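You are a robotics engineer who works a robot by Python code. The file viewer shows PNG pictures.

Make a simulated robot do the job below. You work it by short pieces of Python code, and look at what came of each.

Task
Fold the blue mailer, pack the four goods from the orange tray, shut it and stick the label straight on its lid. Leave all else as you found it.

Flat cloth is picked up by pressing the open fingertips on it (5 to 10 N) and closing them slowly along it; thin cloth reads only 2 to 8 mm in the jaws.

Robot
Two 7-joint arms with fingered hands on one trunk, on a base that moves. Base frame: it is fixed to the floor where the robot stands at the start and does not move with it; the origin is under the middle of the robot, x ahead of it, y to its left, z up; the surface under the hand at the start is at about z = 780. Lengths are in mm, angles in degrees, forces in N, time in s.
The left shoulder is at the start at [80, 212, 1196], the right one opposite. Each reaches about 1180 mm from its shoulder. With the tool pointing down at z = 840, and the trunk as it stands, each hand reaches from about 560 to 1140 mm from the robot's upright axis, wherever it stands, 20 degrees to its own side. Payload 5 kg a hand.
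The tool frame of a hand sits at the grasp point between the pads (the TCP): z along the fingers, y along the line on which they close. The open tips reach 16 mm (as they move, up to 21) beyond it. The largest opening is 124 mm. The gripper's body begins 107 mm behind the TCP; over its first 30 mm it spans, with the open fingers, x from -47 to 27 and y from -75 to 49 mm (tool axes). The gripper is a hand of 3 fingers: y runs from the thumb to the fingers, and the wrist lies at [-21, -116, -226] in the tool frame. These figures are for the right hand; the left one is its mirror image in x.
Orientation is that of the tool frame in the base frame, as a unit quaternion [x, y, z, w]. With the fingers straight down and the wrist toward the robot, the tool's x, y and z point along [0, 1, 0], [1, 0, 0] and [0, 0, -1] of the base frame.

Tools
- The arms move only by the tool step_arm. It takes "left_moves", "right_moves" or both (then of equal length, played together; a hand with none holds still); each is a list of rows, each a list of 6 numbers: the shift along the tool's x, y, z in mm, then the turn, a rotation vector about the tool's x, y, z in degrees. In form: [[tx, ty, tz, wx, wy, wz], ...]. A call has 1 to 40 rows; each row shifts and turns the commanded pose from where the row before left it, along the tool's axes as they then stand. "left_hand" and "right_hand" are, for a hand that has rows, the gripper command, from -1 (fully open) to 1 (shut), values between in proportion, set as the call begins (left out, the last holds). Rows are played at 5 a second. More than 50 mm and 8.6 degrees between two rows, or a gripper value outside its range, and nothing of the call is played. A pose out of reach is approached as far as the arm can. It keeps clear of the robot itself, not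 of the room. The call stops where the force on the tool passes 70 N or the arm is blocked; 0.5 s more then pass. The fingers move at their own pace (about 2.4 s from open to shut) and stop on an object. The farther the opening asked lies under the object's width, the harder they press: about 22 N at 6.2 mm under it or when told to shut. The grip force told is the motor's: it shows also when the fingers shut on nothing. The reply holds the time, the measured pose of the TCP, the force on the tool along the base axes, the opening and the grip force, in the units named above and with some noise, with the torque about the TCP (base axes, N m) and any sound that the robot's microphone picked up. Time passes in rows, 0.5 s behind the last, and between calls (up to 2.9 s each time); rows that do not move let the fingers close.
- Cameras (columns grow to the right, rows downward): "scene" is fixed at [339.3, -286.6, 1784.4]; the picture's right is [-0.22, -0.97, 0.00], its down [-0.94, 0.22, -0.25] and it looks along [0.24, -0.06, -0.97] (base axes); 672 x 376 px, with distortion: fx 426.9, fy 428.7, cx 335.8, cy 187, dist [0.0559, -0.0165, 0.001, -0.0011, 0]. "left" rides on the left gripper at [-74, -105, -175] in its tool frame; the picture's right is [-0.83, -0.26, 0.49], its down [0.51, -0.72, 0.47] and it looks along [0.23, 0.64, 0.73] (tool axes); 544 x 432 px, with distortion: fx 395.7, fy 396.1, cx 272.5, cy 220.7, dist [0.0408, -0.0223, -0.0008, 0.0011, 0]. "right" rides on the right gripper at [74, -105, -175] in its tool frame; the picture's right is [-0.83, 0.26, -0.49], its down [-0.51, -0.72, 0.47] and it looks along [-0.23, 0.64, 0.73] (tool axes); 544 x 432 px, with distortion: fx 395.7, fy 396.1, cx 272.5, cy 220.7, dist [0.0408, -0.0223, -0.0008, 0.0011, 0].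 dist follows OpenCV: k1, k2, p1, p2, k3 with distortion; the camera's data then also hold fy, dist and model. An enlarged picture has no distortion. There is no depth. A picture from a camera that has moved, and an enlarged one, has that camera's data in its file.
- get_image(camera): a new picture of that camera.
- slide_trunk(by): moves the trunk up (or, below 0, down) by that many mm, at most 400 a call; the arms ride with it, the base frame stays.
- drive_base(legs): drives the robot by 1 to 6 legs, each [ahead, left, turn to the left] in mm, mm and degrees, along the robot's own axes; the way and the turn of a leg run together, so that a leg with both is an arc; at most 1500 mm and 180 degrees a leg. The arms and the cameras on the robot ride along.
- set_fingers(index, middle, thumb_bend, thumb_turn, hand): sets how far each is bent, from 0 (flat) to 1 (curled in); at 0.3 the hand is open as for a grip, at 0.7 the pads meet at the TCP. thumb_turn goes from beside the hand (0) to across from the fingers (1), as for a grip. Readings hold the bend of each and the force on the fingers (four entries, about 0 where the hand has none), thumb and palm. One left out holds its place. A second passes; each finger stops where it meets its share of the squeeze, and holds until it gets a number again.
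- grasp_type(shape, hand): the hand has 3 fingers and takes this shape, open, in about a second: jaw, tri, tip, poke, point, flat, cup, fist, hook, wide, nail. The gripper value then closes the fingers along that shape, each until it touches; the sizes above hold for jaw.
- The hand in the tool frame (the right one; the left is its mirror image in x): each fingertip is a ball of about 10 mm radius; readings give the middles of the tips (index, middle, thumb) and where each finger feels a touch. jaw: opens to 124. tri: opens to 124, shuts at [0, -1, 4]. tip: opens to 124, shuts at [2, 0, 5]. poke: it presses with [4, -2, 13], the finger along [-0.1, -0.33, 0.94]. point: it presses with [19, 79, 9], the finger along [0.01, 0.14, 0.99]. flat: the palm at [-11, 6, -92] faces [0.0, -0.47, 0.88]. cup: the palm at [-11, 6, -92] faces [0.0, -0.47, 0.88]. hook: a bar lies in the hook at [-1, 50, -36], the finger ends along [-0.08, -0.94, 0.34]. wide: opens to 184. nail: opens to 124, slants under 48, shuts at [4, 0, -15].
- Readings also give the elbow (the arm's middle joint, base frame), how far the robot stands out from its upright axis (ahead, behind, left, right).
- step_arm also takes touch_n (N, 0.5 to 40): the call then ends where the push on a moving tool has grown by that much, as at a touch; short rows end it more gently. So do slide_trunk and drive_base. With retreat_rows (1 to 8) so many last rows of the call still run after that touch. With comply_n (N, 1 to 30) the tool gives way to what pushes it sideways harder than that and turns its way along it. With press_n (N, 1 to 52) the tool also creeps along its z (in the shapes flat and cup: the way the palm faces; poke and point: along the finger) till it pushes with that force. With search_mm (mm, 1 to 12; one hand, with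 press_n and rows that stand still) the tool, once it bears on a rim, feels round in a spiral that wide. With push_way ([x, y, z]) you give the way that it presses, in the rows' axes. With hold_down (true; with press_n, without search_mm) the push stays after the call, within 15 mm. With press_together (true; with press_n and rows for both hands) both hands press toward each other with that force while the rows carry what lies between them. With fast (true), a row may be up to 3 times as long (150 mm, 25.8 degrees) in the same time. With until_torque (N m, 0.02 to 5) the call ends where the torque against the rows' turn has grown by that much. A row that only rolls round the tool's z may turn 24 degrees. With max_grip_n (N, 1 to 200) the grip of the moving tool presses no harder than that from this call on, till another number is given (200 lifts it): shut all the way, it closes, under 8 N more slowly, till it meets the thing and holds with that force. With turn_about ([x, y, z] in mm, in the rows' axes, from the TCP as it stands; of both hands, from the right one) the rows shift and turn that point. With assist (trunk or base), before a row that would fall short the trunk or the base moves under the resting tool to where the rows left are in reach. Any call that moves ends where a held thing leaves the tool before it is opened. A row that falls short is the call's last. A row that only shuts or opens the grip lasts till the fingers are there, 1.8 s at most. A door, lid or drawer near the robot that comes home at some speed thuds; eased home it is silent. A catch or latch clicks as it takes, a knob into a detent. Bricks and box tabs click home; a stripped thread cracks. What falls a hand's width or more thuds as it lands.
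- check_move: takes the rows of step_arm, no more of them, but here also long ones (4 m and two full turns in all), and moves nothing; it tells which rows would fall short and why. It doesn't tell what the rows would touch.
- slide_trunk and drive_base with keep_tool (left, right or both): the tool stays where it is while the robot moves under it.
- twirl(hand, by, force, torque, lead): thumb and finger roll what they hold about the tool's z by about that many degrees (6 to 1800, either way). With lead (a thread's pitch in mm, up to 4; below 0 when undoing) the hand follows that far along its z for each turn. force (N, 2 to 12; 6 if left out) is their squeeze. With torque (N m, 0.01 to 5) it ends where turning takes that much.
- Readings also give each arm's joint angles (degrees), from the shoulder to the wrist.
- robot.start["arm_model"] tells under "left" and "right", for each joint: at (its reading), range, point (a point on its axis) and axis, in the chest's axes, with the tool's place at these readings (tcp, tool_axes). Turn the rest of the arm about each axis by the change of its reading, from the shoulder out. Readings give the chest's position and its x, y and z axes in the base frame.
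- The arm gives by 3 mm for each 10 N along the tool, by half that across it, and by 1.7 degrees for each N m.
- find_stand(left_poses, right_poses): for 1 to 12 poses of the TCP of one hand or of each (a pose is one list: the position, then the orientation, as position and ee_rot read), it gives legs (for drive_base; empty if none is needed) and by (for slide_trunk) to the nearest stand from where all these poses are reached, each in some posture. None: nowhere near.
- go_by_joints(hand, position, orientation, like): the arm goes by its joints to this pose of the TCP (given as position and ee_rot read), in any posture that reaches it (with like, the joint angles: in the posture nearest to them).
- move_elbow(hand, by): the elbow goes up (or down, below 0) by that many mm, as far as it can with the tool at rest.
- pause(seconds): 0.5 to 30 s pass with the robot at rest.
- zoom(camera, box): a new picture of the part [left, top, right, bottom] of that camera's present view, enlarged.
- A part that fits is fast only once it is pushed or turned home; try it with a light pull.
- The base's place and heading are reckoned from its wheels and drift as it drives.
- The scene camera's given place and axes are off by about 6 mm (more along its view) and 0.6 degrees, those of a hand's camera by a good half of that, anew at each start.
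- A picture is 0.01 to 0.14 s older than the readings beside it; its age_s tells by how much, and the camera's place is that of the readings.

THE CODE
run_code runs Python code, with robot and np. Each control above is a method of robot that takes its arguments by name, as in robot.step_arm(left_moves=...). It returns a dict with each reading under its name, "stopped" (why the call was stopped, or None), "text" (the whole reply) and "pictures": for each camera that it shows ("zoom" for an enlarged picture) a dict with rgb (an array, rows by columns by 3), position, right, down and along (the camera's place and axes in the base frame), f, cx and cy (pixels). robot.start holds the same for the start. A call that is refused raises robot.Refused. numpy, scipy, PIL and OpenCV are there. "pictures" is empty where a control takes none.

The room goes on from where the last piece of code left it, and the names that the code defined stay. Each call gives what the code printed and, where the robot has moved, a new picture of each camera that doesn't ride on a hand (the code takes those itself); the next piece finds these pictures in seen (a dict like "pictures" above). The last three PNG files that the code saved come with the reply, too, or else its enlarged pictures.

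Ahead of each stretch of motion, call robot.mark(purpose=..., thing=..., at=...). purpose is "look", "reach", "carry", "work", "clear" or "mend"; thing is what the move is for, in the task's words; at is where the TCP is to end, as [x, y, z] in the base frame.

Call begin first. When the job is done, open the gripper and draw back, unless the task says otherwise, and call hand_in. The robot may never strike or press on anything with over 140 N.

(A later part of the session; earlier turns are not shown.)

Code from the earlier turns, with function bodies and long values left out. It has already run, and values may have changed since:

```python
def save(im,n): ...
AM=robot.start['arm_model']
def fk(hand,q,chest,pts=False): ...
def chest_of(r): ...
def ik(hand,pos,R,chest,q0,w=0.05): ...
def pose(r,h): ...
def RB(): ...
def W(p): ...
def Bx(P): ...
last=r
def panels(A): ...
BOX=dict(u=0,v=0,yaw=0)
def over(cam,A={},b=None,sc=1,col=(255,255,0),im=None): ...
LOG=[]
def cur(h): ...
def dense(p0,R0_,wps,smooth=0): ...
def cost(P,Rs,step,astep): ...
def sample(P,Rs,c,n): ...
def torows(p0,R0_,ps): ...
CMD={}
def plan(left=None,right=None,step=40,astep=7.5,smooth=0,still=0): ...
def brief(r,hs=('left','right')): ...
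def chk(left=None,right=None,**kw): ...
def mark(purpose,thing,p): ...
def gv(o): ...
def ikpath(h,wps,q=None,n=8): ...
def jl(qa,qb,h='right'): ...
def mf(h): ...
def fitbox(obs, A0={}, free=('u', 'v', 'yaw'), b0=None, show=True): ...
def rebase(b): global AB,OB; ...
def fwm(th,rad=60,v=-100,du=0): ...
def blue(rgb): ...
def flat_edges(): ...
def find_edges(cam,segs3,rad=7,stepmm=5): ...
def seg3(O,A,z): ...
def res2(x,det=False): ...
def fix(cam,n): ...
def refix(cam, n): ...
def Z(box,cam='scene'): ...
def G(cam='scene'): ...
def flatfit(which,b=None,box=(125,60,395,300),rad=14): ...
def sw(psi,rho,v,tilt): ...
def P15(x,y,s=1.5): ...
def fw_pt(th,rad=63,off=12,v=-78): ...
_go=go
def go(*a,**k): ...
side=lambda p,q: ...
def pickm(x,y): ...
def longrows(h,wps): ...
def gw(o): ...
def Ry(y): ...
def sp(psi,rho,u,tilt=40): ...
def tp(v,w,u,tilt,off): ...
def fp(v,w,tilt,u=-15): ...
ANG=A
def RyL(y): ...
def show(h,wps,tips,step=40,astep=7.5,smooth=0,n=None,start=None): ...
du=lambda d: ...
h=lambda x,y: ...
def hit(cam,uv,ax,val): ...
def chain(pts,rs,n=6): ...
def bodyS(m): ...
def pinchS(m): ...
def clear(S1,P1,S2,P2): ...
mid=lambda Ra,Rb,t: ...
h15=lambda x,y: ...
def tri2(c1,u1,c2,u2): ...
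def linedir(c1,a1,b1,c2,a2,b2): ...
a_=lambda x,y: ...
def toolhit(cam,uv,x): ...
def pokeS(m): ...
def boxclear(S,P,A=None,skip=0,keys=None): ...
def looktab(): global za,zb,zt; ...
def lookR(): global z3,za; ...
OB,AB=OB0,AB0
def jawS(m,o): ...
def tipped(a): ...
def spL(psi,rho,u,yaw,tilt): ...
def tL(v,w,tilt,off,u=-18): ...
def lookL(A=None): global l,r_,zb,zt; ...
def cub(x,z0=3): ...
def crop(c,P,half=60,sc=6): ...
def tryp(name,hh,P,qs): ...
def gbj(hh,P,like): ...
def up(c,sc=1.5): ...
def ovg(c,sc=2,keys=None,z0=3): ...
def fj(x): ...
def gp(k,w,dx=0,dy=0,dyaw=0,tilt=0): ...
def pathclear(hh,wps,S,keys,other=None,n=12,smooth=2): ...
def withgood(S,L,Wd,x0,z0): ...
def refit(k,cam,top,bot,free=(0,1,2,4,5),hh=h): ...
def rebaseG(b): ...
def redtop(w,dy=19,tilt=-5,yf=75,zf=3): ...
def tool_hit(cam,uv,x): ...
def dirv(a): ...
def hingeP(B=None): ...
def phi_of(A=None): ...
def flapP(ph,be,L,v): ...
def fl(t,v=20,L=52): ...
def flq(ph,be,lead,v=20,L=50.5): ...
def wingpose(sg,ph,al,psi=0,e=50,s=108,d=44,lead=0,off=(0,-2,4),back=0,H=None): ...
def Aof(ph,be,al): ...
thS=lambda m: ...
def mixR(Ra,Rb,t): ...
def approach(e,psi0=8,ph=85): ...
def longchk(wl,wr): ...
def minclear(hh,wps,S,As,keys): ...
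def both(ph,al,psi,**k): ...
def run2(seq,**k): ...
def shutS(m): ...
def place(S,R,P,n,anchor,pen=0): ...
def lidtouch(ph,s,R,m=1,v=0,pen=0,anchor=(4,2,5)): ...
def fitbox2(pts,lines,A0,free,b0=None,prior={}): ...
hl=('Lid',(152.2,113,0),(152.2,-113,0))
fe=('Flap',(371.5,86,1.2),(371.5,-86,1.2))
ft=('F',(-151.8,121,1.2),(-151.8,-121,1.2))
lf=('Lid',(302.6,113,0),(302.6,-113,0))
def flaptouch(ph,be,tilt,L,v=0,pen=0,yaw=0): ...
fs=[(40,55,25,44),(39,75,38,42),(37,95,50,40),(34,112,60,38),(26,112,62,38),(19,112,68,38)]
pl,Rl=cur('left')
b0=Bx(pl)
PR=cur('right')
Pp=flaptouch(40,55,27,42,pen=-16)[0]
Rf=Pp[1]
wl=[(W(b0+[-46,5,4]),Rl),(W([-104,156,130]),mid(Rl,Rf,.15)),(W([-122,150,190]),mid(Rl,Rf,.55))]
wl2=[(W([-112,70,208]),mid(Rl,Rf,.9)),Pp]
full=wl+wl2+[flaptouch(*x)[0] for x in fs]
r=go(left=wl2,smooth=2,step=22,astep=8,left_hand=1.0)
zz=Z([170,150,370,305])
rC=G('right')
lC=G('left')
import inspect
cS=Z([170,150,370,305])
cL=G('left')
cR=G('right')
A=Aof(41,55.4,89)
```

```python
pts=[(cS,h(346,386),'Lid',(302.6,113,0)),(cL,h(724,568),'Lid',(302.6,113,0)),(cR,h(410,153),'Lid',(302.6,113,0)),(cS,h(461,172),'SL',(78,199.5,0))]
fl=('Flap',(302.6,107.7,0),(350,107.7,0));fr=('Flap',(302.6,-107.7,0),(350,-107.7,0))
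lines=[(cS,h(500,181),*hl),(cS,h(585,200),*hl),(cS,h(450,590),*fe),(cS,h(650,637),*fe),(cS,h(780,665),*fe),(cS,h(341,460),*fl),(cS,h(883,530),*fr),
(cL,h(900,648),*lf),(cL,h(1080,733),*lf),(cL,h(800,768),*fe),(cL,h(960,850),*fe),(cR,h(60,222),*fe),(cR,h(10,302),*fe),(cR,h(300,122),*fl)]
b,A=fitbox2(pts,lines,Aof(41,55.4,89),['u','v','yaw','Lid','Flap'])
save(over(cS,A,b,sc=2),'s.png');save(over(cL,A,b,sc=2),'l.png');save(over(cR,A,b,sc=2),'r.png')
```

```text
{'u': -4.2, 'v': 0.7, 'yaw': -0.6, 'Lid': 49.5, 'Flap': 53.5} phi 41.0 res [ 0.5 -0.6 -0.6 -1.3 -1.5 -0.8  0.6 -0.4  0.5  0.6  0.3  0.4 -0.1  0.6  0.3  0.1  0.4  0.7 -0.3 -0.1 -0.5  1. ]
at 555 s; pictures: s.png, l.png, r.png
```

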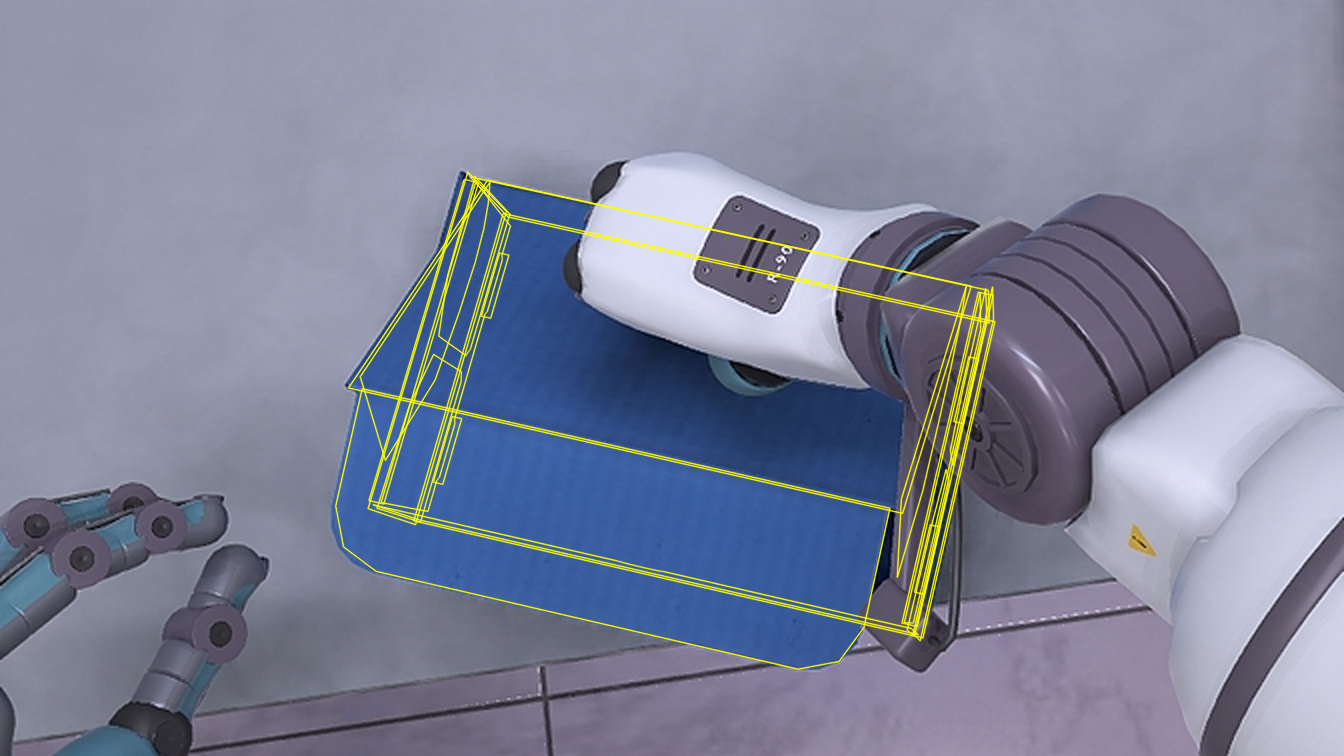

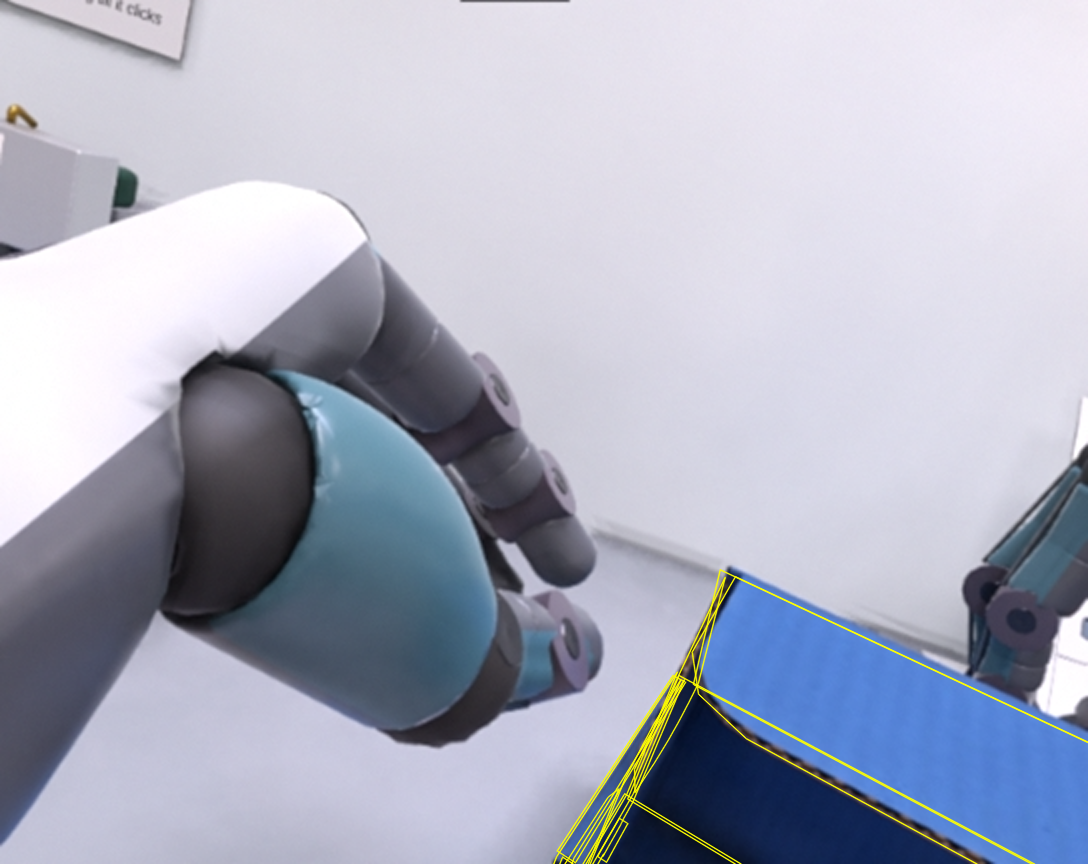

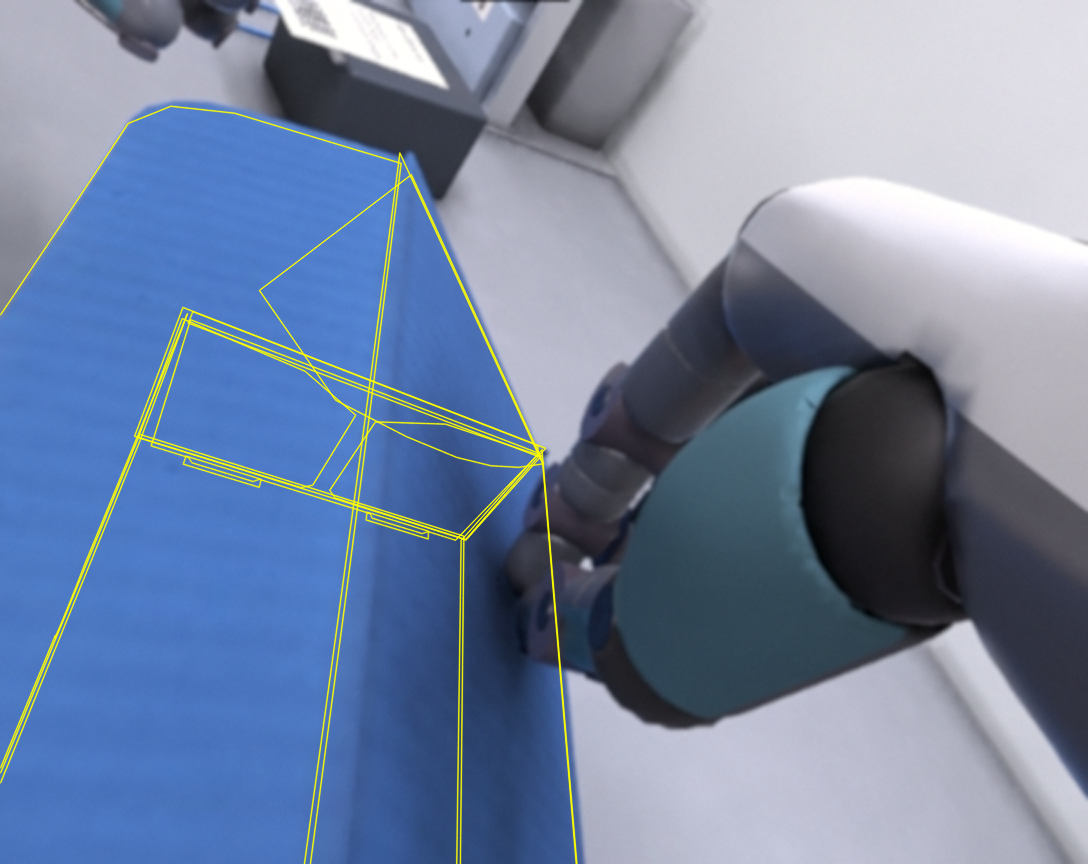

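```python
rebaseG(b);ANG.update({'Lid':A['Lid'],'Flap':A['Flap']});print(OB,AB)
print(len(LOG))
for r in LOG[-48:]:
    s='%.0f '%r['clock']
    for hh in('left','right'):
        if hh+'_position' in r:
            p,R=pose(r,hh);F=RB().T@np.array(r.get(hh+'_mean force',r[hh+'_contact_force']))
            s+='| %s %s z%s F%s o%.0f ff%s '%(hh[0],Bx(p).round(0),(RB().T@R[:,2]).round(1),F.round(1),r[hh+'_opening'],[x for x in r[hh+'_finger forces']][:5])
    print(s)
```

```text
2 ff[15.2, 8.7, 0.1, 0.0, 23.7] | r [ 188. -326.   29.] z[-0.1  0.  -1. ] F[0.5 0.2 3. ] o131 ff[0.0, 2.7, 0.1, 0.1, 0.0] 
462 | l [-28. 126.  69.] z[ 0.  -0.3 -0.9] F[-0.7  0.7 -0.4] o2 ff[15.1, 8.6, 0.1, 0.0, 23.8] | r [ 256. -320.   35.] z[ 0.  0. -1.] F[0.4 0.1 0.1] o66 ff[0.1, 0.0, 0.1, 0.1, 0.1] 
464 | l [-28. 126.  69.] z[ 0.  -0.3 -0.9] F[-0.6 -0.7  0.2] o3 ff[15.8, 8.8, 0.1, 0.1, 24.5] | r [ 255. -321.   19.] z[ 0.  0. -1.] F[-0.3  0.5  0.1] o66 ff[0.0, 0.1, 0.0, 0.1, 0.4] 
466 | l [-29. 126.  69.] z[ 0.  -0.3 -0.9] F[ 0.1 -0.2  0. ] o3 ff[15.8, 8.8, 0.0, 0.0, 24.8] | r [ 255. -321.   19.] z[ 0.  0. -1.] F[-0.6  0.   3.4] o54 ff[1.9, 1.7, 0.1, 0.0, 3.9] 
467 | l [-28. 126.  69.] z[ 0.  -0.3 -0.9] F[ 0.5  0.3 -0.8] o3 ff[15.2, 8.9, 0.0, 0.0, 24.1] | r [ 256. -320.   29.] z[ 0.  0. -1.] F[-0.9  0.8 -0.8] o37 ff[0.0, 0.1, 0.0, 0.0, 0.0] 
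470 | l [-28. 126.  69.] z[ 0.  -0.3 -0.9] F[-0.  -0.2  0. ] o3 ff[15.4, 8.8, 0.0, 0.1, 24.0] | r [ 252. -317.   29.] z[ 0.  0. -1.] F[-0.2  0.4  0.4] o65 ff[0.0, 0.0, 0.1, 0.0, 0.1] 
471 | l [-29. 126.  69.] z[ 0.  -0.3 -0.9] F[ 0.2 -0.9  0.1] o3 ff[15.3, 8.8, 0.1, 0.0, 24.0] | r [ 253. -316.   20.] z[ 0.  0. -1.] F[0.9 0.5 1. ] o68 ff[0.0, 0.0, 0.0, 0.0, 0.5] 
473 | l [-29. 126.  69.] z[ 0.  -0.3 -0.9] F[-0.4 -0.1  0.1] o3 ff[15.4, 8.8, 0.1, 0.0, 24.0] | r [ 253. -316.   21.] z[ 0.  0. -1.] F[-0.2 -0.1  0.9] o53 ff[1.0, 0.5, 0.0, 0.1, 1.4] 
476 | l [-28. 126.  69.] z[ 0.  -0.3 -0.9] F[ 0.8 -0.4 -0.7] o4 ff[15.2, 8.7, 0.1, 0.1, 24.0] | r [ 223. -373.   21.] z[ 0.  0. -1.] F[-0.6 -0.2  2. ] o46 ff[1.3, 0.6, 0.1, 0.1, 0.9] 
479 | l [-28. 126.  69.] z[ 0.  -0.3 -0.9] F[-0.4  0.2 -0.1] o4 ff[15.2, 8.7, 0.1, 0.1, 23.9] | r [ 219. -375.   51.] z[-0.  0. -1.] F[-1.  -0.6 -0.7] o79 ff[0.1, 0.1, 0.0, 0.0, 0.0] 
480 | l [-28. 126.  69.] z[ 0.  -0.3 -0.9] F[-0.7  0.3  0.1] o4 ff[15.2, 8.7, 0.1, 0.1, 23.9] | r [ 219. -375.   51.] z[-0. -0. -1.] F[ 0.4 -0.7 -0.3] o118 ff[0.0, 0.0, 0.1, 0.0, 0.0] 
482 | l [-28. 126.  69.] z[ 0.  -0.3 -0.9] F[-0.1 -0.1  0. ] o4 ff[15.3, 8.8, 0.1, 0.0, 24.1] | r [ 219. -375.   51.] z[-0.  0. -1.] F[ 0.1 -0.1  0. ] o55 ff[0.0, 0.1, 0.0, 0.1, 0.1] 
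483 | l [-28. 126.  69.] z[ 0.  -0.3 -0.9] F[ 0.2 -0.5 -0.5] o4 ff[15.4, 8.8, 0.0, 0.1, 23.8] | r [ 215. -377.   12.] z[ 0. -0. -1.] F[ 0.1 -0.7 -0.4] o49 ff[0.0, 0.0, 0.0, 0.0, 0.0] 
485 | l [-28. 126.  69.] z[ 0.  -0.3 -0.9] F[-0.4 -1.1  0. ] o4 ff[15.3, 8.7, 0.1, 0.0, 24.0] | r [ 214. -379.   -0.] z[ 0. -0. -1.] F[0.5 0.7 0.6] o49 ff[0.1, 0.0, 0.0, 0.0, 0.4] 
487 | l [-29. 126.  69.] z[ 0.  -0.3 -0.9] F[ 0.1  0.  -0.1] o4 ff[15.2, 8.7, 0.0, 0.1, 24.1] | r [ 213. -379.   -2.] z[ 0. -0. -1.] F[-0.   0.1  3. ] o39 ff[5.5, 0.1, 0.0, 0.0, 6.9] 
488 | l [-28. 126.  69.] z[ 0.  -0.3 -0.9] F[ 0.1 -0.6 -0.1] o4 ff[15.3, 8.8, 0.0, 0.1, 24.2] | r [ 213. -378.   21.] z[ 0. -0. -1.] F[ 0.3 -0.4 -0.7] o38 ff[4.2, 0.0, 0.0, 0.1, 3.9] 
493 | l [-28. 126.  69.] z[ 0.  -0.3 -0.9] F[0.2 1.3 0.2] o4 ff[15.3, 8.9, 0.0, 0.1, 24.1] | r [ 6. 42. 21.] z[ 0.  0. -1.] F[ 0.1  0.4 -0.5] o38 ff[3.9, 0.0, 0.1, 0.0, 3.6] 
495 | l [-28. 126.  69.] z[ 0.  -0.3 -0.9] F[-0.1 -0.2  0.3] o4 ff[15.2, 9.0, 0.0, 0.1, 24.1] | r [ 3. 42.  9.] z[ 0.  0. -1.] F[-0.1  0.4  0.8] o38 ff[4.3, 0.0, 0.0, 0.0, 3.7] 
497 | l [-28. 126.  69.] z[ 0.  -0.3 -0.9] F[-0.  -0.1 -0.1] o4 ff[15.3, 9.0, 0.1, 0.1, 24.1] | r [ 3. 42.  9.] z[ 0.  0. -1.] F[ 0.2 -0.1  0.3] o49 ff[0.0, 0.0, 0.1, 0.0, 0.0] 
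500 | l [-29. 126.  68.] z[ 0.  -0.3 -0.9] F[-1.2  0.6 10. ] o4 ff[15.6, 9.7, 0.0, 0.0, 25.9] | r [ 26.  27. 315.] z[ 0.3  0.  -1. ] F[ 0.2  0.1 -0.1] o49 ff[0.0, 0.1, 0.0, 0.1, 0.0] 
501 | l [-29. 126.  68.] z[ 0.  -0.3 -0.9] F[-1.2  0.3  9. ] o4 ff[15.5, 9.7, 0.0, 0.0, 25.8] | r [ 26.  27. 315.] z[ 0.3  0.  -1. ] F[-0.  -0.2  0.2] o115 ff[0.0, 0.1, 0.0, 0.0, 0.1] 
507 | l [-29. 126.  68.] z[ 0.  -0.3 -0.9] F[-1.9 -0.   8.5] o4 ff[15.7, 9.6, 0.0, 0.0, 25.8] | r [101.  36. 284.] z[ 0.3  0.  -1. ] F[-0.6 -0.2  0.8] o36 ff[0.0, 0.0, 0.0, 0.0, 0.0] 
509 | l [-29. 126.  68.] z[ 0.  -0.3 -0.9] F[-0.8  0.   9.2] o4 ff[15.7, 9.7, 0.1, 0.0, 25.6] | r [101.  35. 281.] z[ 0.3  0.  -1. ] F[0.1 0.3 0.3] o11 ff[0.1, 0.1, 0.0, 0.0, 0.1] 
510 | l [-27. 127.  69.] z[ 0.  -0.3 -0.9] F[ 0.7 -0.1  9.6] o3 ff[14.9, 9.9, 0.0, 0.0, 24.8] | r [101.  35. 281.] z[ 0.3  0.  -1. ] F[-0.2 -0.2 -0.1] o2 ff[3.8, 3.8, 0.1, 0.0, 7.7] 
512 | l [-27. 127.  69.] z[ 0.  -0.3 -0.9] F[ 3.7 -0.9  8. ] o3 ff[14.8, 10.0, 0.0, 0.1, 24.2] | r [ 63.  32. 277.] z[ 0.8  0.1 -0.6] F[-1.3 -0.7 12.9] o2 ff[8.1, 6.8, 0.0, 0.0, 12.1] 
514 | l [-27. 127.  69.] z[ 0.  -0.3 -0.9] F[2.  0.3 8.6] o3 ff[14.4, 10.1, 0.1, 0.0, 24.4] | r [ 59.  32. 254.] z[ 0.9  0.1 -0.4] F[-0.9 -1.4  6.4] o2 ff[4.2, 7.6, 0.0, 0.1, 6.5] 
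516 | l [-27. 127.  69.] z[ 0.  -0.3 -0.9] F[ 1.  -0.4  7.9] o3 ff[14.6, 10.2, 0.1, 0.0, 24.1] | r [ 68.  33. 219.] z[ 1.   0.1 -0.2] F[-0.7 -0.7  4.6] o0 ff[3.0, 8.3, 0.0, 0.1, 6.4] 
518 | l [-27. 127.  69.] z[ 0.  -0.3 -0.9] F[ 1.2 -0.1  8.7] o3 ff[14.6, 10.2, 0.0, 0.1, 24.5] | r [-12.  24. 222.] z[ 1.   0.1 -0.2] F[-0.4  1.4  2. ] o1 ff[1.8, 7.1, 0.0, 0.1, 7.4] 
520 | l [-29. 128.  72.] z[ 0.  -0.3 -0.9] F[-0.3 -0.4  0.1] o36 ff[0.0, 0.0, 0.0, 0.0, 0.0] | r [-11.  24. 221.] z[ 1.   0.1 -0.2] F[0.2 0.4 0.9] o47 ff[0.4, 0.6, 0.1, 0.0, 0.0] 
523 | l [ 39. 211. 238.] z[ 0.3 -0.6 -0.7] F[-0.6  0.3  0.5] o36 ff[0.1, 0.0, 0.0, 0.0, 0.0] | r [  78. -192.  239.] z[ 0.2  0.7 -0.7] F[-0.   0.1  0.1] o46 ff[0.1, 0.1, 0.1, 0.0, 0.1] 
526 | l [ 39. 210. 238.] z[ 0.3 -0.6 -0.7] F[ 0.9  0.5 -0.2] o36 ff[0.0, 0.0, 0.0, 0.1, 0.0] | r [  78. -192.  239.] z[ 0.2  0.7 -0.7] F[0.4 0.2 0.8] o46 ff[0.1, 0.0, 0.1, 0.0, 0.1] 
528 | l [ 76. 174. 187.] z[ 0.2 -0.6 -0.8] F[ 0.4 -0.9  0.4] o26 ff[0.0, 0.0, 0.0, 0.1, 0.0] | r [ 103. -143.  187.] z[ 0.1  0.6 -0.8] F[-0.  -0.2  0.1] o25 ff[0.1, 0.0, 0.1, 0.0, 0.0] 
530 | l [ 74. 171. 187.] z[ 0.2 -0.6 -0.8] F[ 0.1 -0.5  0.1] o1 ff[10.5, 7.2, 0.1, 0.0, 17.8] | r [ 104. -145.  187.] z[ 0.1  0.6 -0.8] F[-0.1  0.4  0.3] o0 ff[12.5, 7.9, 0.0, 0.1, 20.5] 
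533 | l [ 40. 153. 188.] z[ 0.5 -0.4 -0.8] F[-0.1  2.4  1.6] o1 ff[9.5, 11.2, 0.0, 0.1, 19.3] | r [  68. -135.  188.] z[ 0.5  0.4 -0.8] F[ 0.7 -2.9  1.4] o0 ff[11.7, 11.1, 0.0, 0.0, 20.7] 
535 | l [ 27. 120. 184.] z[ 0.7 -0.3 -0.7] F[-1.5  5.  -0.4] o0 ff[11.2, 17.9, 0.0, 0.0, 23.8] | r [  49. -105.  184.] z[ 0.6  0.4 -0.7] F[-0.1 -5.2  0.9] o0 ff[12.0, 16.9, 0.0, 0.0, 24.0] 
538 | l [-13. 115. 153.] z[ 0.9 -0.2 -0.3] F[-0.7  3.4  0.7] o1 ff[9.9, 16.5, 0.0, 0.0, 22.7] | r [   8. -107.  153.] z[ 0.9  0.4 -0.3] F[ 0.8 -4.2  1.3] o0 ff[12.9, 13.4, 0.1, 0.0, 22.6] 
540 | l [-34. 115. 113.] z[ 1.  -0.2  0. ] F[1.  2.3 1.6] o2 ff[9.5, 14.8, 0.0, 0.0, 21.5] | r [ -13. -110.  113.] z[0.9 0.4 0. ] F[ 0.5 -3.4  0.1] o0 ff[12.7, 11.8, 0.1, 0.0, 21.1] 
541 | l [-35. 115. 112.] z[ 1.  -0.2  0. ] F[0.5 1.5 2. ] o2 ff[1.4, 7.9, 0.0, 0.0, 9.0] | r [ -14. -108.  111.] z[0.9 0.4 0. ] F[-0.5 -1.4  0. ] o28 ff[0.0, 0.0, 0.0, 0.0, 0.1] 
546 | l [-35. 114. 112.] z[ 1.  -0.2  0. ] F[0.1 0.7 0.8] o3 ff[1.3, 7.8, 0.1, 0.1, 8.7] | r [  12. -118.  209.] z[ 0.1  0.5 -0.8] F[-0.2  0.   0.3] o29 ff[0.1, 0.1, 0.0, 0.0, 0.0] 
548 | l [-35. 114. 113.] z[ 1.  -0.2  0. ] F[0.9 0.3 1.4] o3 ff[1.1, 7.9, 0.1, 0.0, 8.9] | r [ 62.   3. 145.] z[ 0.   0.2 -1. ] F[ 0.7 -0.3  0.2] o0 ff[0.1, 0.0, 0.0, 0.0, 0.0] 
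550 | l [-35. 114. 112.] z[ 1.  -0.2  0. ] F[0.  0.2 1.7] o3 ff[1.0, 7.7, 0.1, 0.1, 8.9] | r [ 30.  -6. 141.] z[ 0.1  0.2 -1. ] F[ 0.3 -0.1  0.8] o0 ff[0.0, 0.0, 0.0, 0.0, 0.0] 
552 | l [-35. 114. 112.] z[ 1.  -0.2  0. ] F[-0.3  0.4  0.5] o28 ff[0.1, 0.0, 0.0, 0.1, 0.0] | r [ 30.  -6. 141.] z[ 0.1  0.2 -1. ] F[ 0.8 -0.2  0.9] o0 ff[0.0, 0.0, 0.0, 0.0, 0.0] 
554 | l [-112.  150.  170.] z[ 0.8 -0.4 -0.5] F[ 0.4  0.1 -1.3] o28 ff[0.0, 0.0, 0.0, 0.0, 0.1] | r [ 30.  -6. 141.] z[ 0.1  0.2 -1. ] F[ 0.1 -0.3  1.3] o0 ff[0.0, 0.0, 0.0, 0.0, 0.1] 
555 | l [-112.  147.  172.] z[ 0.8 -0.4 -0.5] F[ 0.4 -0.1 -1. ] o15 ff[0.1, 0.0, 0.1, 0.0, 0.1] | r [ 30.  -6. 141.] z[ 0.1  0.2 -1. ] F[ 0.8 -0.8  0.5] o0 ff[0.0, 0.0, 0.1, 0.0, 0.0]
at 555 s; pictures: none, as the robot has not moved
```

```python
CMD.pop('left',None)
ch=chest_of(last);qL=np.array(last['left_joint angles'])
p,R=cur('left');print(Bx(p).round(1),(RB().T@R).round(2))
_,_,J=fk('left',qL,ch,True);print([Bx(j).round(0) for j in J]);print(AM['left']['range'])
fs=[(41,53.5,25,44),(39,75,38,42),(37,95,50,40),(34,112,60,38),(26,112,62,38),(21,112,66,38)]
for yaw in (0,10,20):
    q=qL.copy();print('yaw',yaw)
    for f in fs:
        P,i=flaptouch(*f,yaw=yaw)
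        qq=q
        for k in range(3): qq,e=ik('left',P[0],P[1],ch,qq,0.02)
        q=qq;_,_,J=fk('left',q,ch,True)
        print(f,i,Bx(P[0]).round(0),q.round(0),round(e,1),'d',round(np.linalg.norm(J[5]-J[1])),'elbow',Bx(J[3]).round(0))
print('now d',np.linalg.norm(fk('left',qL,ch,True)[2][5]-fk('left',qL,ch,True)[2][1]))
```

```text
[-111.6  147.5  171.5] [[-0.18  0.56  0.81]
 [ 0.6   0.72 -0.36]
 [-0.78  0.42 -0.46]]
[array([-645.,  109.,  416.]), array([-652.,  192.,  416.]), array([-626.,  307.,  334.]), array([-536.,  557.,  127.]), array([-462.,  432.,  139.]), array([-363.,  158.,  212.]), array([-309.,  166.,  205.])]
[[-66.0, 170.0], [-23.0, 147.0], [-147.0, 147.0], [2.0, 144.0], [-164.0, 164.0], [-115.0, 115.0], [-172.0, 172.0]]
yaw 0
(41, 53.5, 25, 44) 5 [-90.  -4. 182.] [  86.   30.  -69.  137.    6. -102.   71.] 0.0 d 409 elbow [-308.  432.  182.]
(39, 75, 38, 42) 4 [-88.  -4. 158.] [ 82.  33. -78. 137. -15. -96.  75.] 0.0 d 406 elbow [-335.  448.  162.]
(37, 95, 50, 40) 4 [-81.  -4. 140.] [ 79.  34. -84. 134. -34. -91.  81.] 0.0 d 428 elbow [-355.  457.  147.]
(34, 112, 60, 38) 4 [-74.  -4. 127.] [ 78.  35. -89. 129. -49. -88.  87.] 0.0 d 461 elbow [-367.  459.  137.]
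(26, 112, 62, 38) 4 [-79.  -4. 107.] [ 76.  35. -91. 127. -54. -88.  89.] 0.0 d 475 elbow [-375.  458.  128.]
(21, 112, 66, 38) 4 [-81.  -4.  93.] [ 75.  35. -93. 124. -60. -88.  93.] 0.0 d 495 elbow [-381.  456.  121.]
yaw 10
(41, 53.5, 25, 44) 5 [-90.  -6. 182.] [  73.   19.  -58.  134.  -10. -112.   59.] 0.0 d 426 elbow [-337.  343.   87.]
(39, 75, 38, 42) 3 [-88.  -6. 158.] [  70.   23.  -67.  134.  -27. -103.   64.] 0.0 d 426 elbow [-364.  374.   78.]
(37, 95, 50, 40) 3 [-82.  -6. 141.] [ 69.  26. -75. 131. -42. -97.  71.] 0.0 d 448 elbow [-382.  394.   75.]
(34, 112, 60, 38) 3 [-74.  -6. 127.] [ 68.  28. -80. 126. -55. -93.  77.] 0.0 d 480 elbow [-392.  404.   73.]
(26, 112, 62, 38) 3 [-80.  -6. 107.] [ 67.  28. -82. 124. -59. -93.  80.] 0.0 d 494 elbow [-401.  407.   68.]
(21, 112, 66, 38) 3 [-82.  -6.  93.] [ 66.  28. -84. 122. -64. -92.  84.] 0.0 d 513 elbow [-407.  408.   65.]
yaw 20
(41, 53.5, 25, 44) 5 [-89.  -7. 182.] [  59.    3.  -47.  131.  -34. -112.   41.] 0.0 d 450 elbow [-404.  213.    6.]
(39, 75, 38, 42) 3 [-87.  -8. 159.] [  56.   10.  -55.  130.  -44. -102.   50.] 0.0 d 453 elbow [-434.  262.   -6.]
(37, 95, 50, 40) 3 [-82.  -8. 142.] [ 54.  15. -62. 127. -56. -95.  59.] 0.0 d 476 elbow [-451.  299.   -6.]
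(34, 112, 60, 38) 3 [-75.  -8. 127.] [ 54.  18. -67. 122. -66. -91.  67.] 0.0 d 507 elbow [-457.  322.   -2.]
(26, 112, 62, 38) 3 [-81.  -8. 107.] [ 53.  19. -68. 120. -69. -90.  71.] 0.0 d 520 elbow [-467.  329.   -5.]
(21, 112, 66, 38) 3 [-83.  -8.  93.] [ 53.  20. -70. 118. -74. -89.  75.] 0.0 d 538 elbow [-472.  336.   -5.]
now d 355.02190767075155
at 555 s; pictures: none, as the robot has not moved
```

```python
p0,R0L=cur('left')
YW=6
Pt,i=flaptouch(41,53.5,27,44,yaw=YW)
Ppre,_=flaptouch(41,53.5,27,44,yaw=YW,pen=-7)
print(Bx(Pt[0]).round(1),Bx(Ppre[0]).round(1))
wl=[(W([-94,125,197]),mid(R0L,Pt[1],.22)),(W([-90,50,202]),mid(R0L,Pt[1],.72)),(Ppre[0]+[0,0,5],Pt[1]),Ppre]
P,Rs=dense(*cur('left'),wl,8);c=cost(P,Rs,40,7.5);q=qL.copy()
for p,R in sample(P,Rs,c,14):
    q,e=ik('left',p,R,ch,q,0.02);J=fk('left',q,ch,True)[2]
    print(Bx(p).round(0),q.round(0),round(e,1),round(np.linalg.norm(J[5]-J[1])),list(boxclear(shutS(-1),(p,R),keys=['Flap','Lid','WL']).items())[:2],clear(shutS(-1),(p,R),shutS(1),cur('right'))[0])
chk(left=wl,smooth=8)
```

```text
[-90.4  -5.  181.9] [-91.9  -5.  188.7]
[-106.  140.  180.] [ 58.  50. -59. 141. -31. -81. 124.] 21.9 376 [('Flap', (25, 5)), ('Lid', (55, 3))] 145.0
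[-100.  133.  188.] [ 63.  50. -61. 141. -26. -83. 120.] 23.7 376 [('Flap', (20, 5)), ('Lid', (48, 3))] 135.3
[-95. 124. 196.] [ 68.  49. -63. 141. -22. -85. 116.] 24.2 376 [('Flap', (19, 5)), ('Lid', (45, 3))] 126.1
[-93. 115. 198.] [ 71.  48. -65. 141. -18. -87. 112.] 24.0 376 [('Flap', (18, 5)), ('Lid', (44, 3))] 118.9
[-93. 104. 198.] [ 75.  46. -67. 141. -15. -90. 108.] 22.8 376 [('Flap', (16, 4)), ('Lid', (43, 3))] 112.5
[-92.  93. 199.] [ 78.  45. -68. 141. -12. -92. 104.] 20.7 376 [('Flap', (15, 4)), ('Lid', (43, 3))] 106.4
[-92.  82. 200.] [ 80.  43. -69. 141.  -9. -95. 101.] 17.4 376 [('Flap', (16, 4)), ('Lid', (43, 3))] 101.1
[-91.  71. 201.] [ 83.  42. -71. 141.  -6. -97.  97.] 13.2 376 [('Flap', (17, 4)), ('Lid', (42, 3))] 96.6
[-91.  60. 201.] [ 85.  40. -71. 141.  -4. -99.  94.] 8.0 376 [('Flap', (18, 4)), ('Lid', (42, 3))] 92.2
[-90.  49. 202.] [  87.   38.  -72.  141.   -2. -101.   91.] 1.9 376 [('Flap', (19, 4)), ('Lid', (42, 3))] 87.8
[-91.  35. 200.] [  88.   36.  -73.  140.    0. -104.   88.] 0.0 383 [('Flap', (18, 5)), ('Lid', (41, 3))] 84.8
[-91.  21. 198.] [  90.   33.  -74.  139.    2. -106.   85.] 0.0 392 [('Flap', (16, 5)), ('Lid', (41, 0))] 84.3
[-92.   6. 195.] [  92.   31.  -75.  137.    4. -108.   82.] 0.0 402 [('Flap', (14, 5)), ('Lid', (40, 0))] 77.8
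[-92.  -5. 189.] [  92.   29.  -76.  136.    5. -109.   80.] 0.0 412 [('Flap', (7, 5)), ('Lid', (38, 0))] 69.7
left hand would fall short: row 1, 2 (row 1: joint 4 at its end (1 is at the shoulder); short by 11.0 mm and 4.0 degrees; another posture of the arm reaches the last pose; with assist the robot looks for a place from which the rows are in reach)
left fingertips at the last pose, as now bent (base frame): [[432.0, -148.0, 970.0], [442.0, -125.0, 971.0], [415.0, -133.0, 960.0]]
at 555 s; pictures: scene
```

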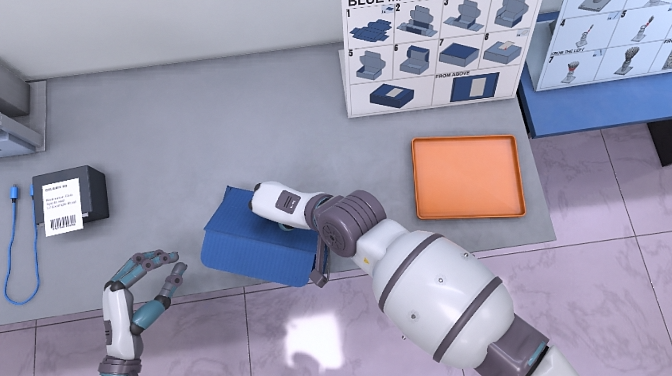

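```python
sh=fk('left',qL,ch,True)[2][1];wr=cur('left')[1].T@(fk('left',qL,ch,True)[2][5]-cur('left')[0]);print(wr)
wl=[(W([-90,126,193]),mid(R0L,Pt[1],.0)),(W([-87,60,200]),mid(R0L,Pt[1],.25)),(W([-90,8,199]),mid(R0L,Pt[1],.8)),Ppre]
P,Rs=dense(*cur('left'),wl,8);c=cost(P,Rs,40,7.5);print(c[-1])
for p,R in sample(P,Rs,c,14):
    print(Bx(p).round(0),round(np.linalg.norm(p+R@wr-sh)),list(boxclear(shutS(-1),(p,R),keys=['Flap','Lid','WL']).items())[:2],clear(shutS(-1),(p,R),shutS(1),cur('right'))[0])
chk(left=wl,smooth=8)
```

```text
[  21.11 -115.86 -226.38]
8.356690048100301
[-98. 134. 185.] 360 [('Flap', (18, 5)), ('Lid', (46, 3))] 134.6
[-90. 116. 194.] 364 [('Flap', (15, 2)), ('Lid', (40, 3))] 117.1
[-89.  95. 196.] 365 [('Flap', (10, 4)), ('Lid', (38, 4))] 104.5
[-88.  74. 199.] 367 [('Flap', (12, 4)), ('Lid', (38, 4))] 94.9
[-87.  58. 200.] 370 [('Flap', (14, 4)), ('Lid', (38, 4))] 90.3
[-88.  50. 200.] 371 [('Flap', (14, 4)), ('Lid', (39, 4))] 89.0
[-88.  42. 200.] 373 [('Flap', (15, 4)), ('Lid', (39, 3))] 88.4
[-88.  35. 200.] 376 [('Flap', (15, 4)), ('Lid', (40, 3))] 87.1
[-89.  27. 199.] 380 [('Flap', (16, 4)), ('Lid', (40, 3))] 85.7
[-89.  19. 199.] 385 [('Flap', (16, 4)), ('Lid', (40, 3))] 85.3
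[-90.  12. 199.] 391 [('Flap', (17, 5)), ('Lid', (40, 3))] 85.4
[-90.   6. 197.] 397 [('Flap', (15, 5)), ('Lid', (40, 0))] 79.5
[-91.   0. 193.] 404 [('Flap', (11, 5)), ('Lid', (39, 0))] 74.3
[-92.  -5. 189.] 412 [('Flap', (7, 5)), ('Lid', (38, 0))] 69.7
every row is in reach
left fingertips at the last pose, as now bent (base frame): [[432.0, -148.0, 970.0], [442.0, -125.0, 971.0], [415.0, -133.0, 960.0]]
at 555 s; pictures: scene
```

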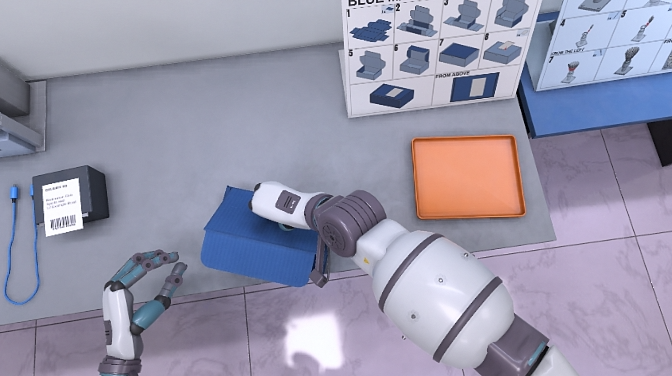

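```python
mark('reach','front flap of the mailer',Ppre[0])
r=go(left=wl,smooth=8,left_hand=1.0,max_grip_n=200)
print(r['left_joint angles'],r['left_fingertips'])
cS=Z([170,150,370,305]);cL=G('left');cR=G('right')
save(over(cS,ANG,sc=2),'s.png');save(over(cL,ANG,sc=2),'l.png');save(over(cR,ANG,sc=2),'r.png')
```

```text
t=557.7 stop=None
 L tcp [-91.9  -5.6 188.8] F [0.2 0.2 0. ] open 0.0 grip 21.5 ff [0.0, 0.0, 0.1, 0.0, 0.0, 0.1] tips [[-82.7, -14.0, 188.0], [-87.9, 10.2, 187.3], [-95.7, -4.7, 184.2]]
  left joints allow a turn about the tool's z of: [290.0, -10.0]
[83.2, 26.4, -67.8, 136.1, -1.2, -109.2, 70.6] [[-9.3, 7.0, 4.4], [15.4, 4.3, 3.8], [1.3, -5.4, 2.4]]
at 560 s; pictures: scene, s.png, l.png, r.png
```

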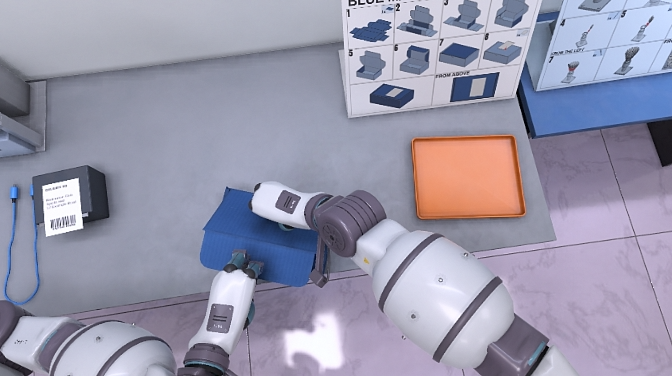

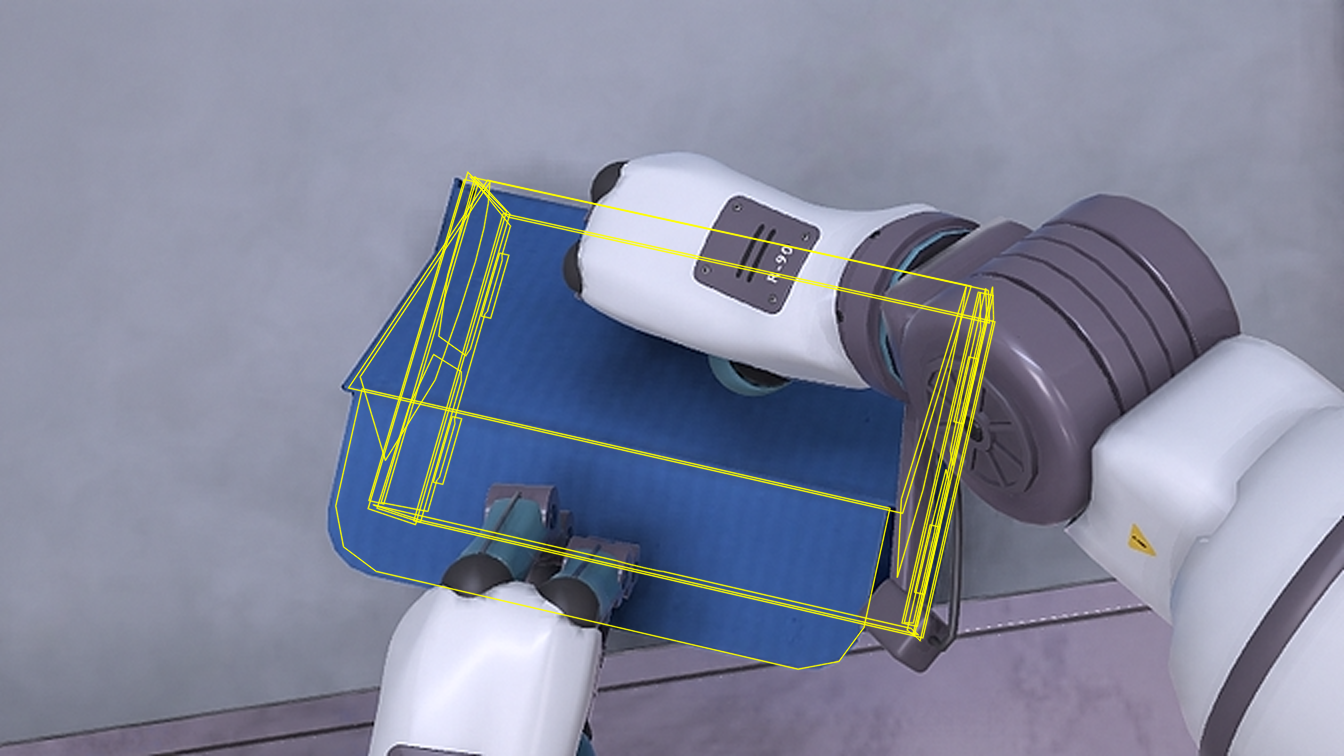

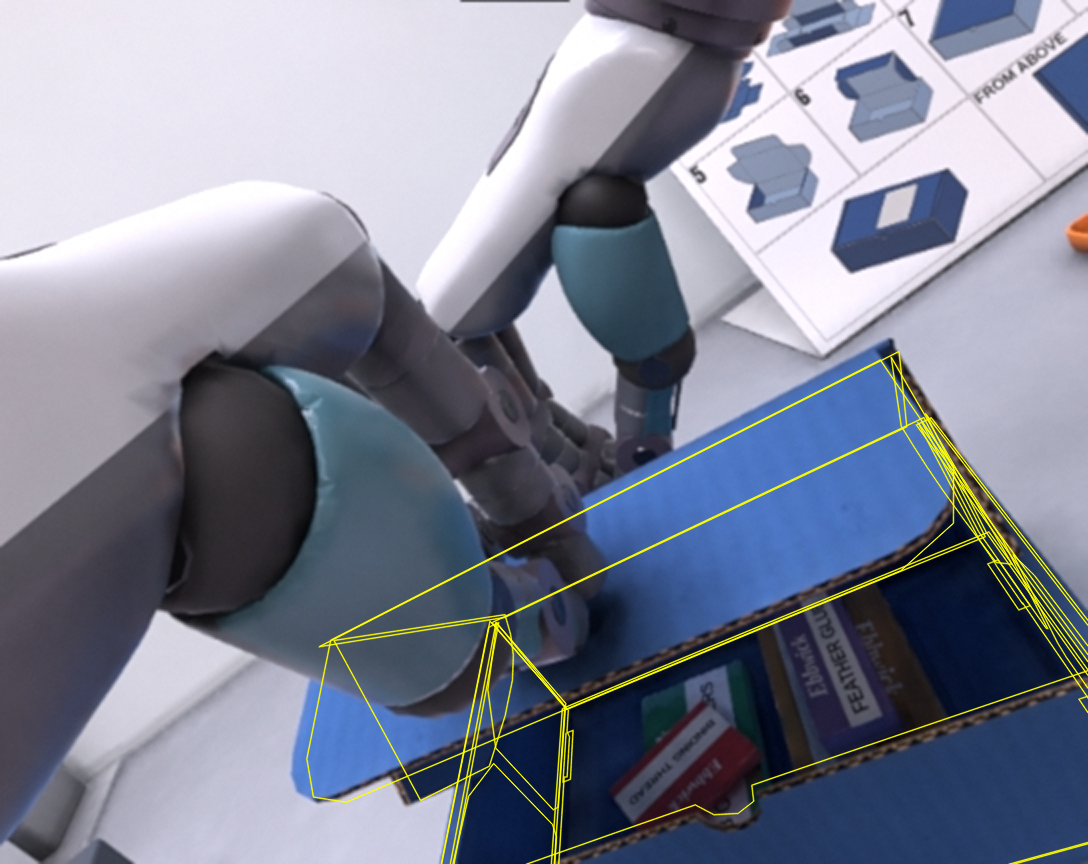

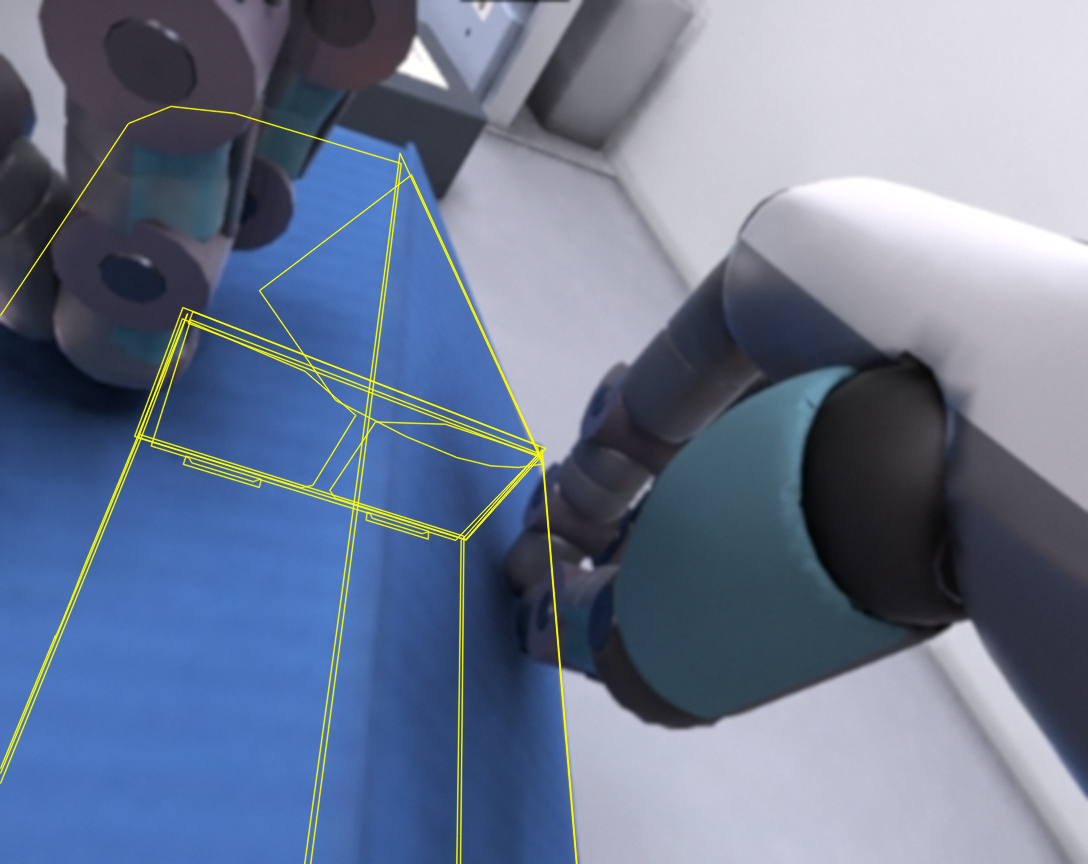

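```python
pts=[(cS,h(341,386),'Lid',(302.6,113,0)),(cL,h(891,339),'Lid',(302.6,-113,0)),(cR,h(409,144),'Lid',(302.6,113,0)),(cS,h(454,179),'SL',(78,199.5,0))]
lines=[(cS,h(500,190),*hl),(cS,h(583,207),*hl),(cS,h(420,586),*fe),(cS,h(650,639),*fe),(cS,h(780,666),*fe),(cS,h(337,460),*fl),(cS,h(879,530),*fr),
(cL,h(700,438),*lf),(cL,h(800,386),*lf),(cL,h(700,641),*fe),(cL,h(860,572),*fe),(cL,h(360,786),*fe),(cL,h(900,749),*ft),(cL,h(1060,693),*ft),(cL,h(620,840),*ft)]
b,A=fitbox2(pts,lines,ANG,['u','v','yaw','Lid','Flap','F'],prior={'F':(89.7,1)})
save(over(cS,A,b,sc=2),'s.png');save(over(cL,A,b,sc=2),'l.png')
```

```text
{'u': -3.5, 'v': 0.9, 'yaw': 0.1, 'Lid': 48.0, 'Flap': 53.9, 'F': 89.7} phi 42.5 res [ 0.5 -0.3 -0.7  0.3 -0.9 -1.4  1.3 -0.3  0.7  0.5  0.2  0.2 -0.5  0.4  0.5  0.2  0.1  0.2 -0.2  0.1  0.6  0.  -0.6 -0. ]
at 560 s; pictures: s.png, l.png
```

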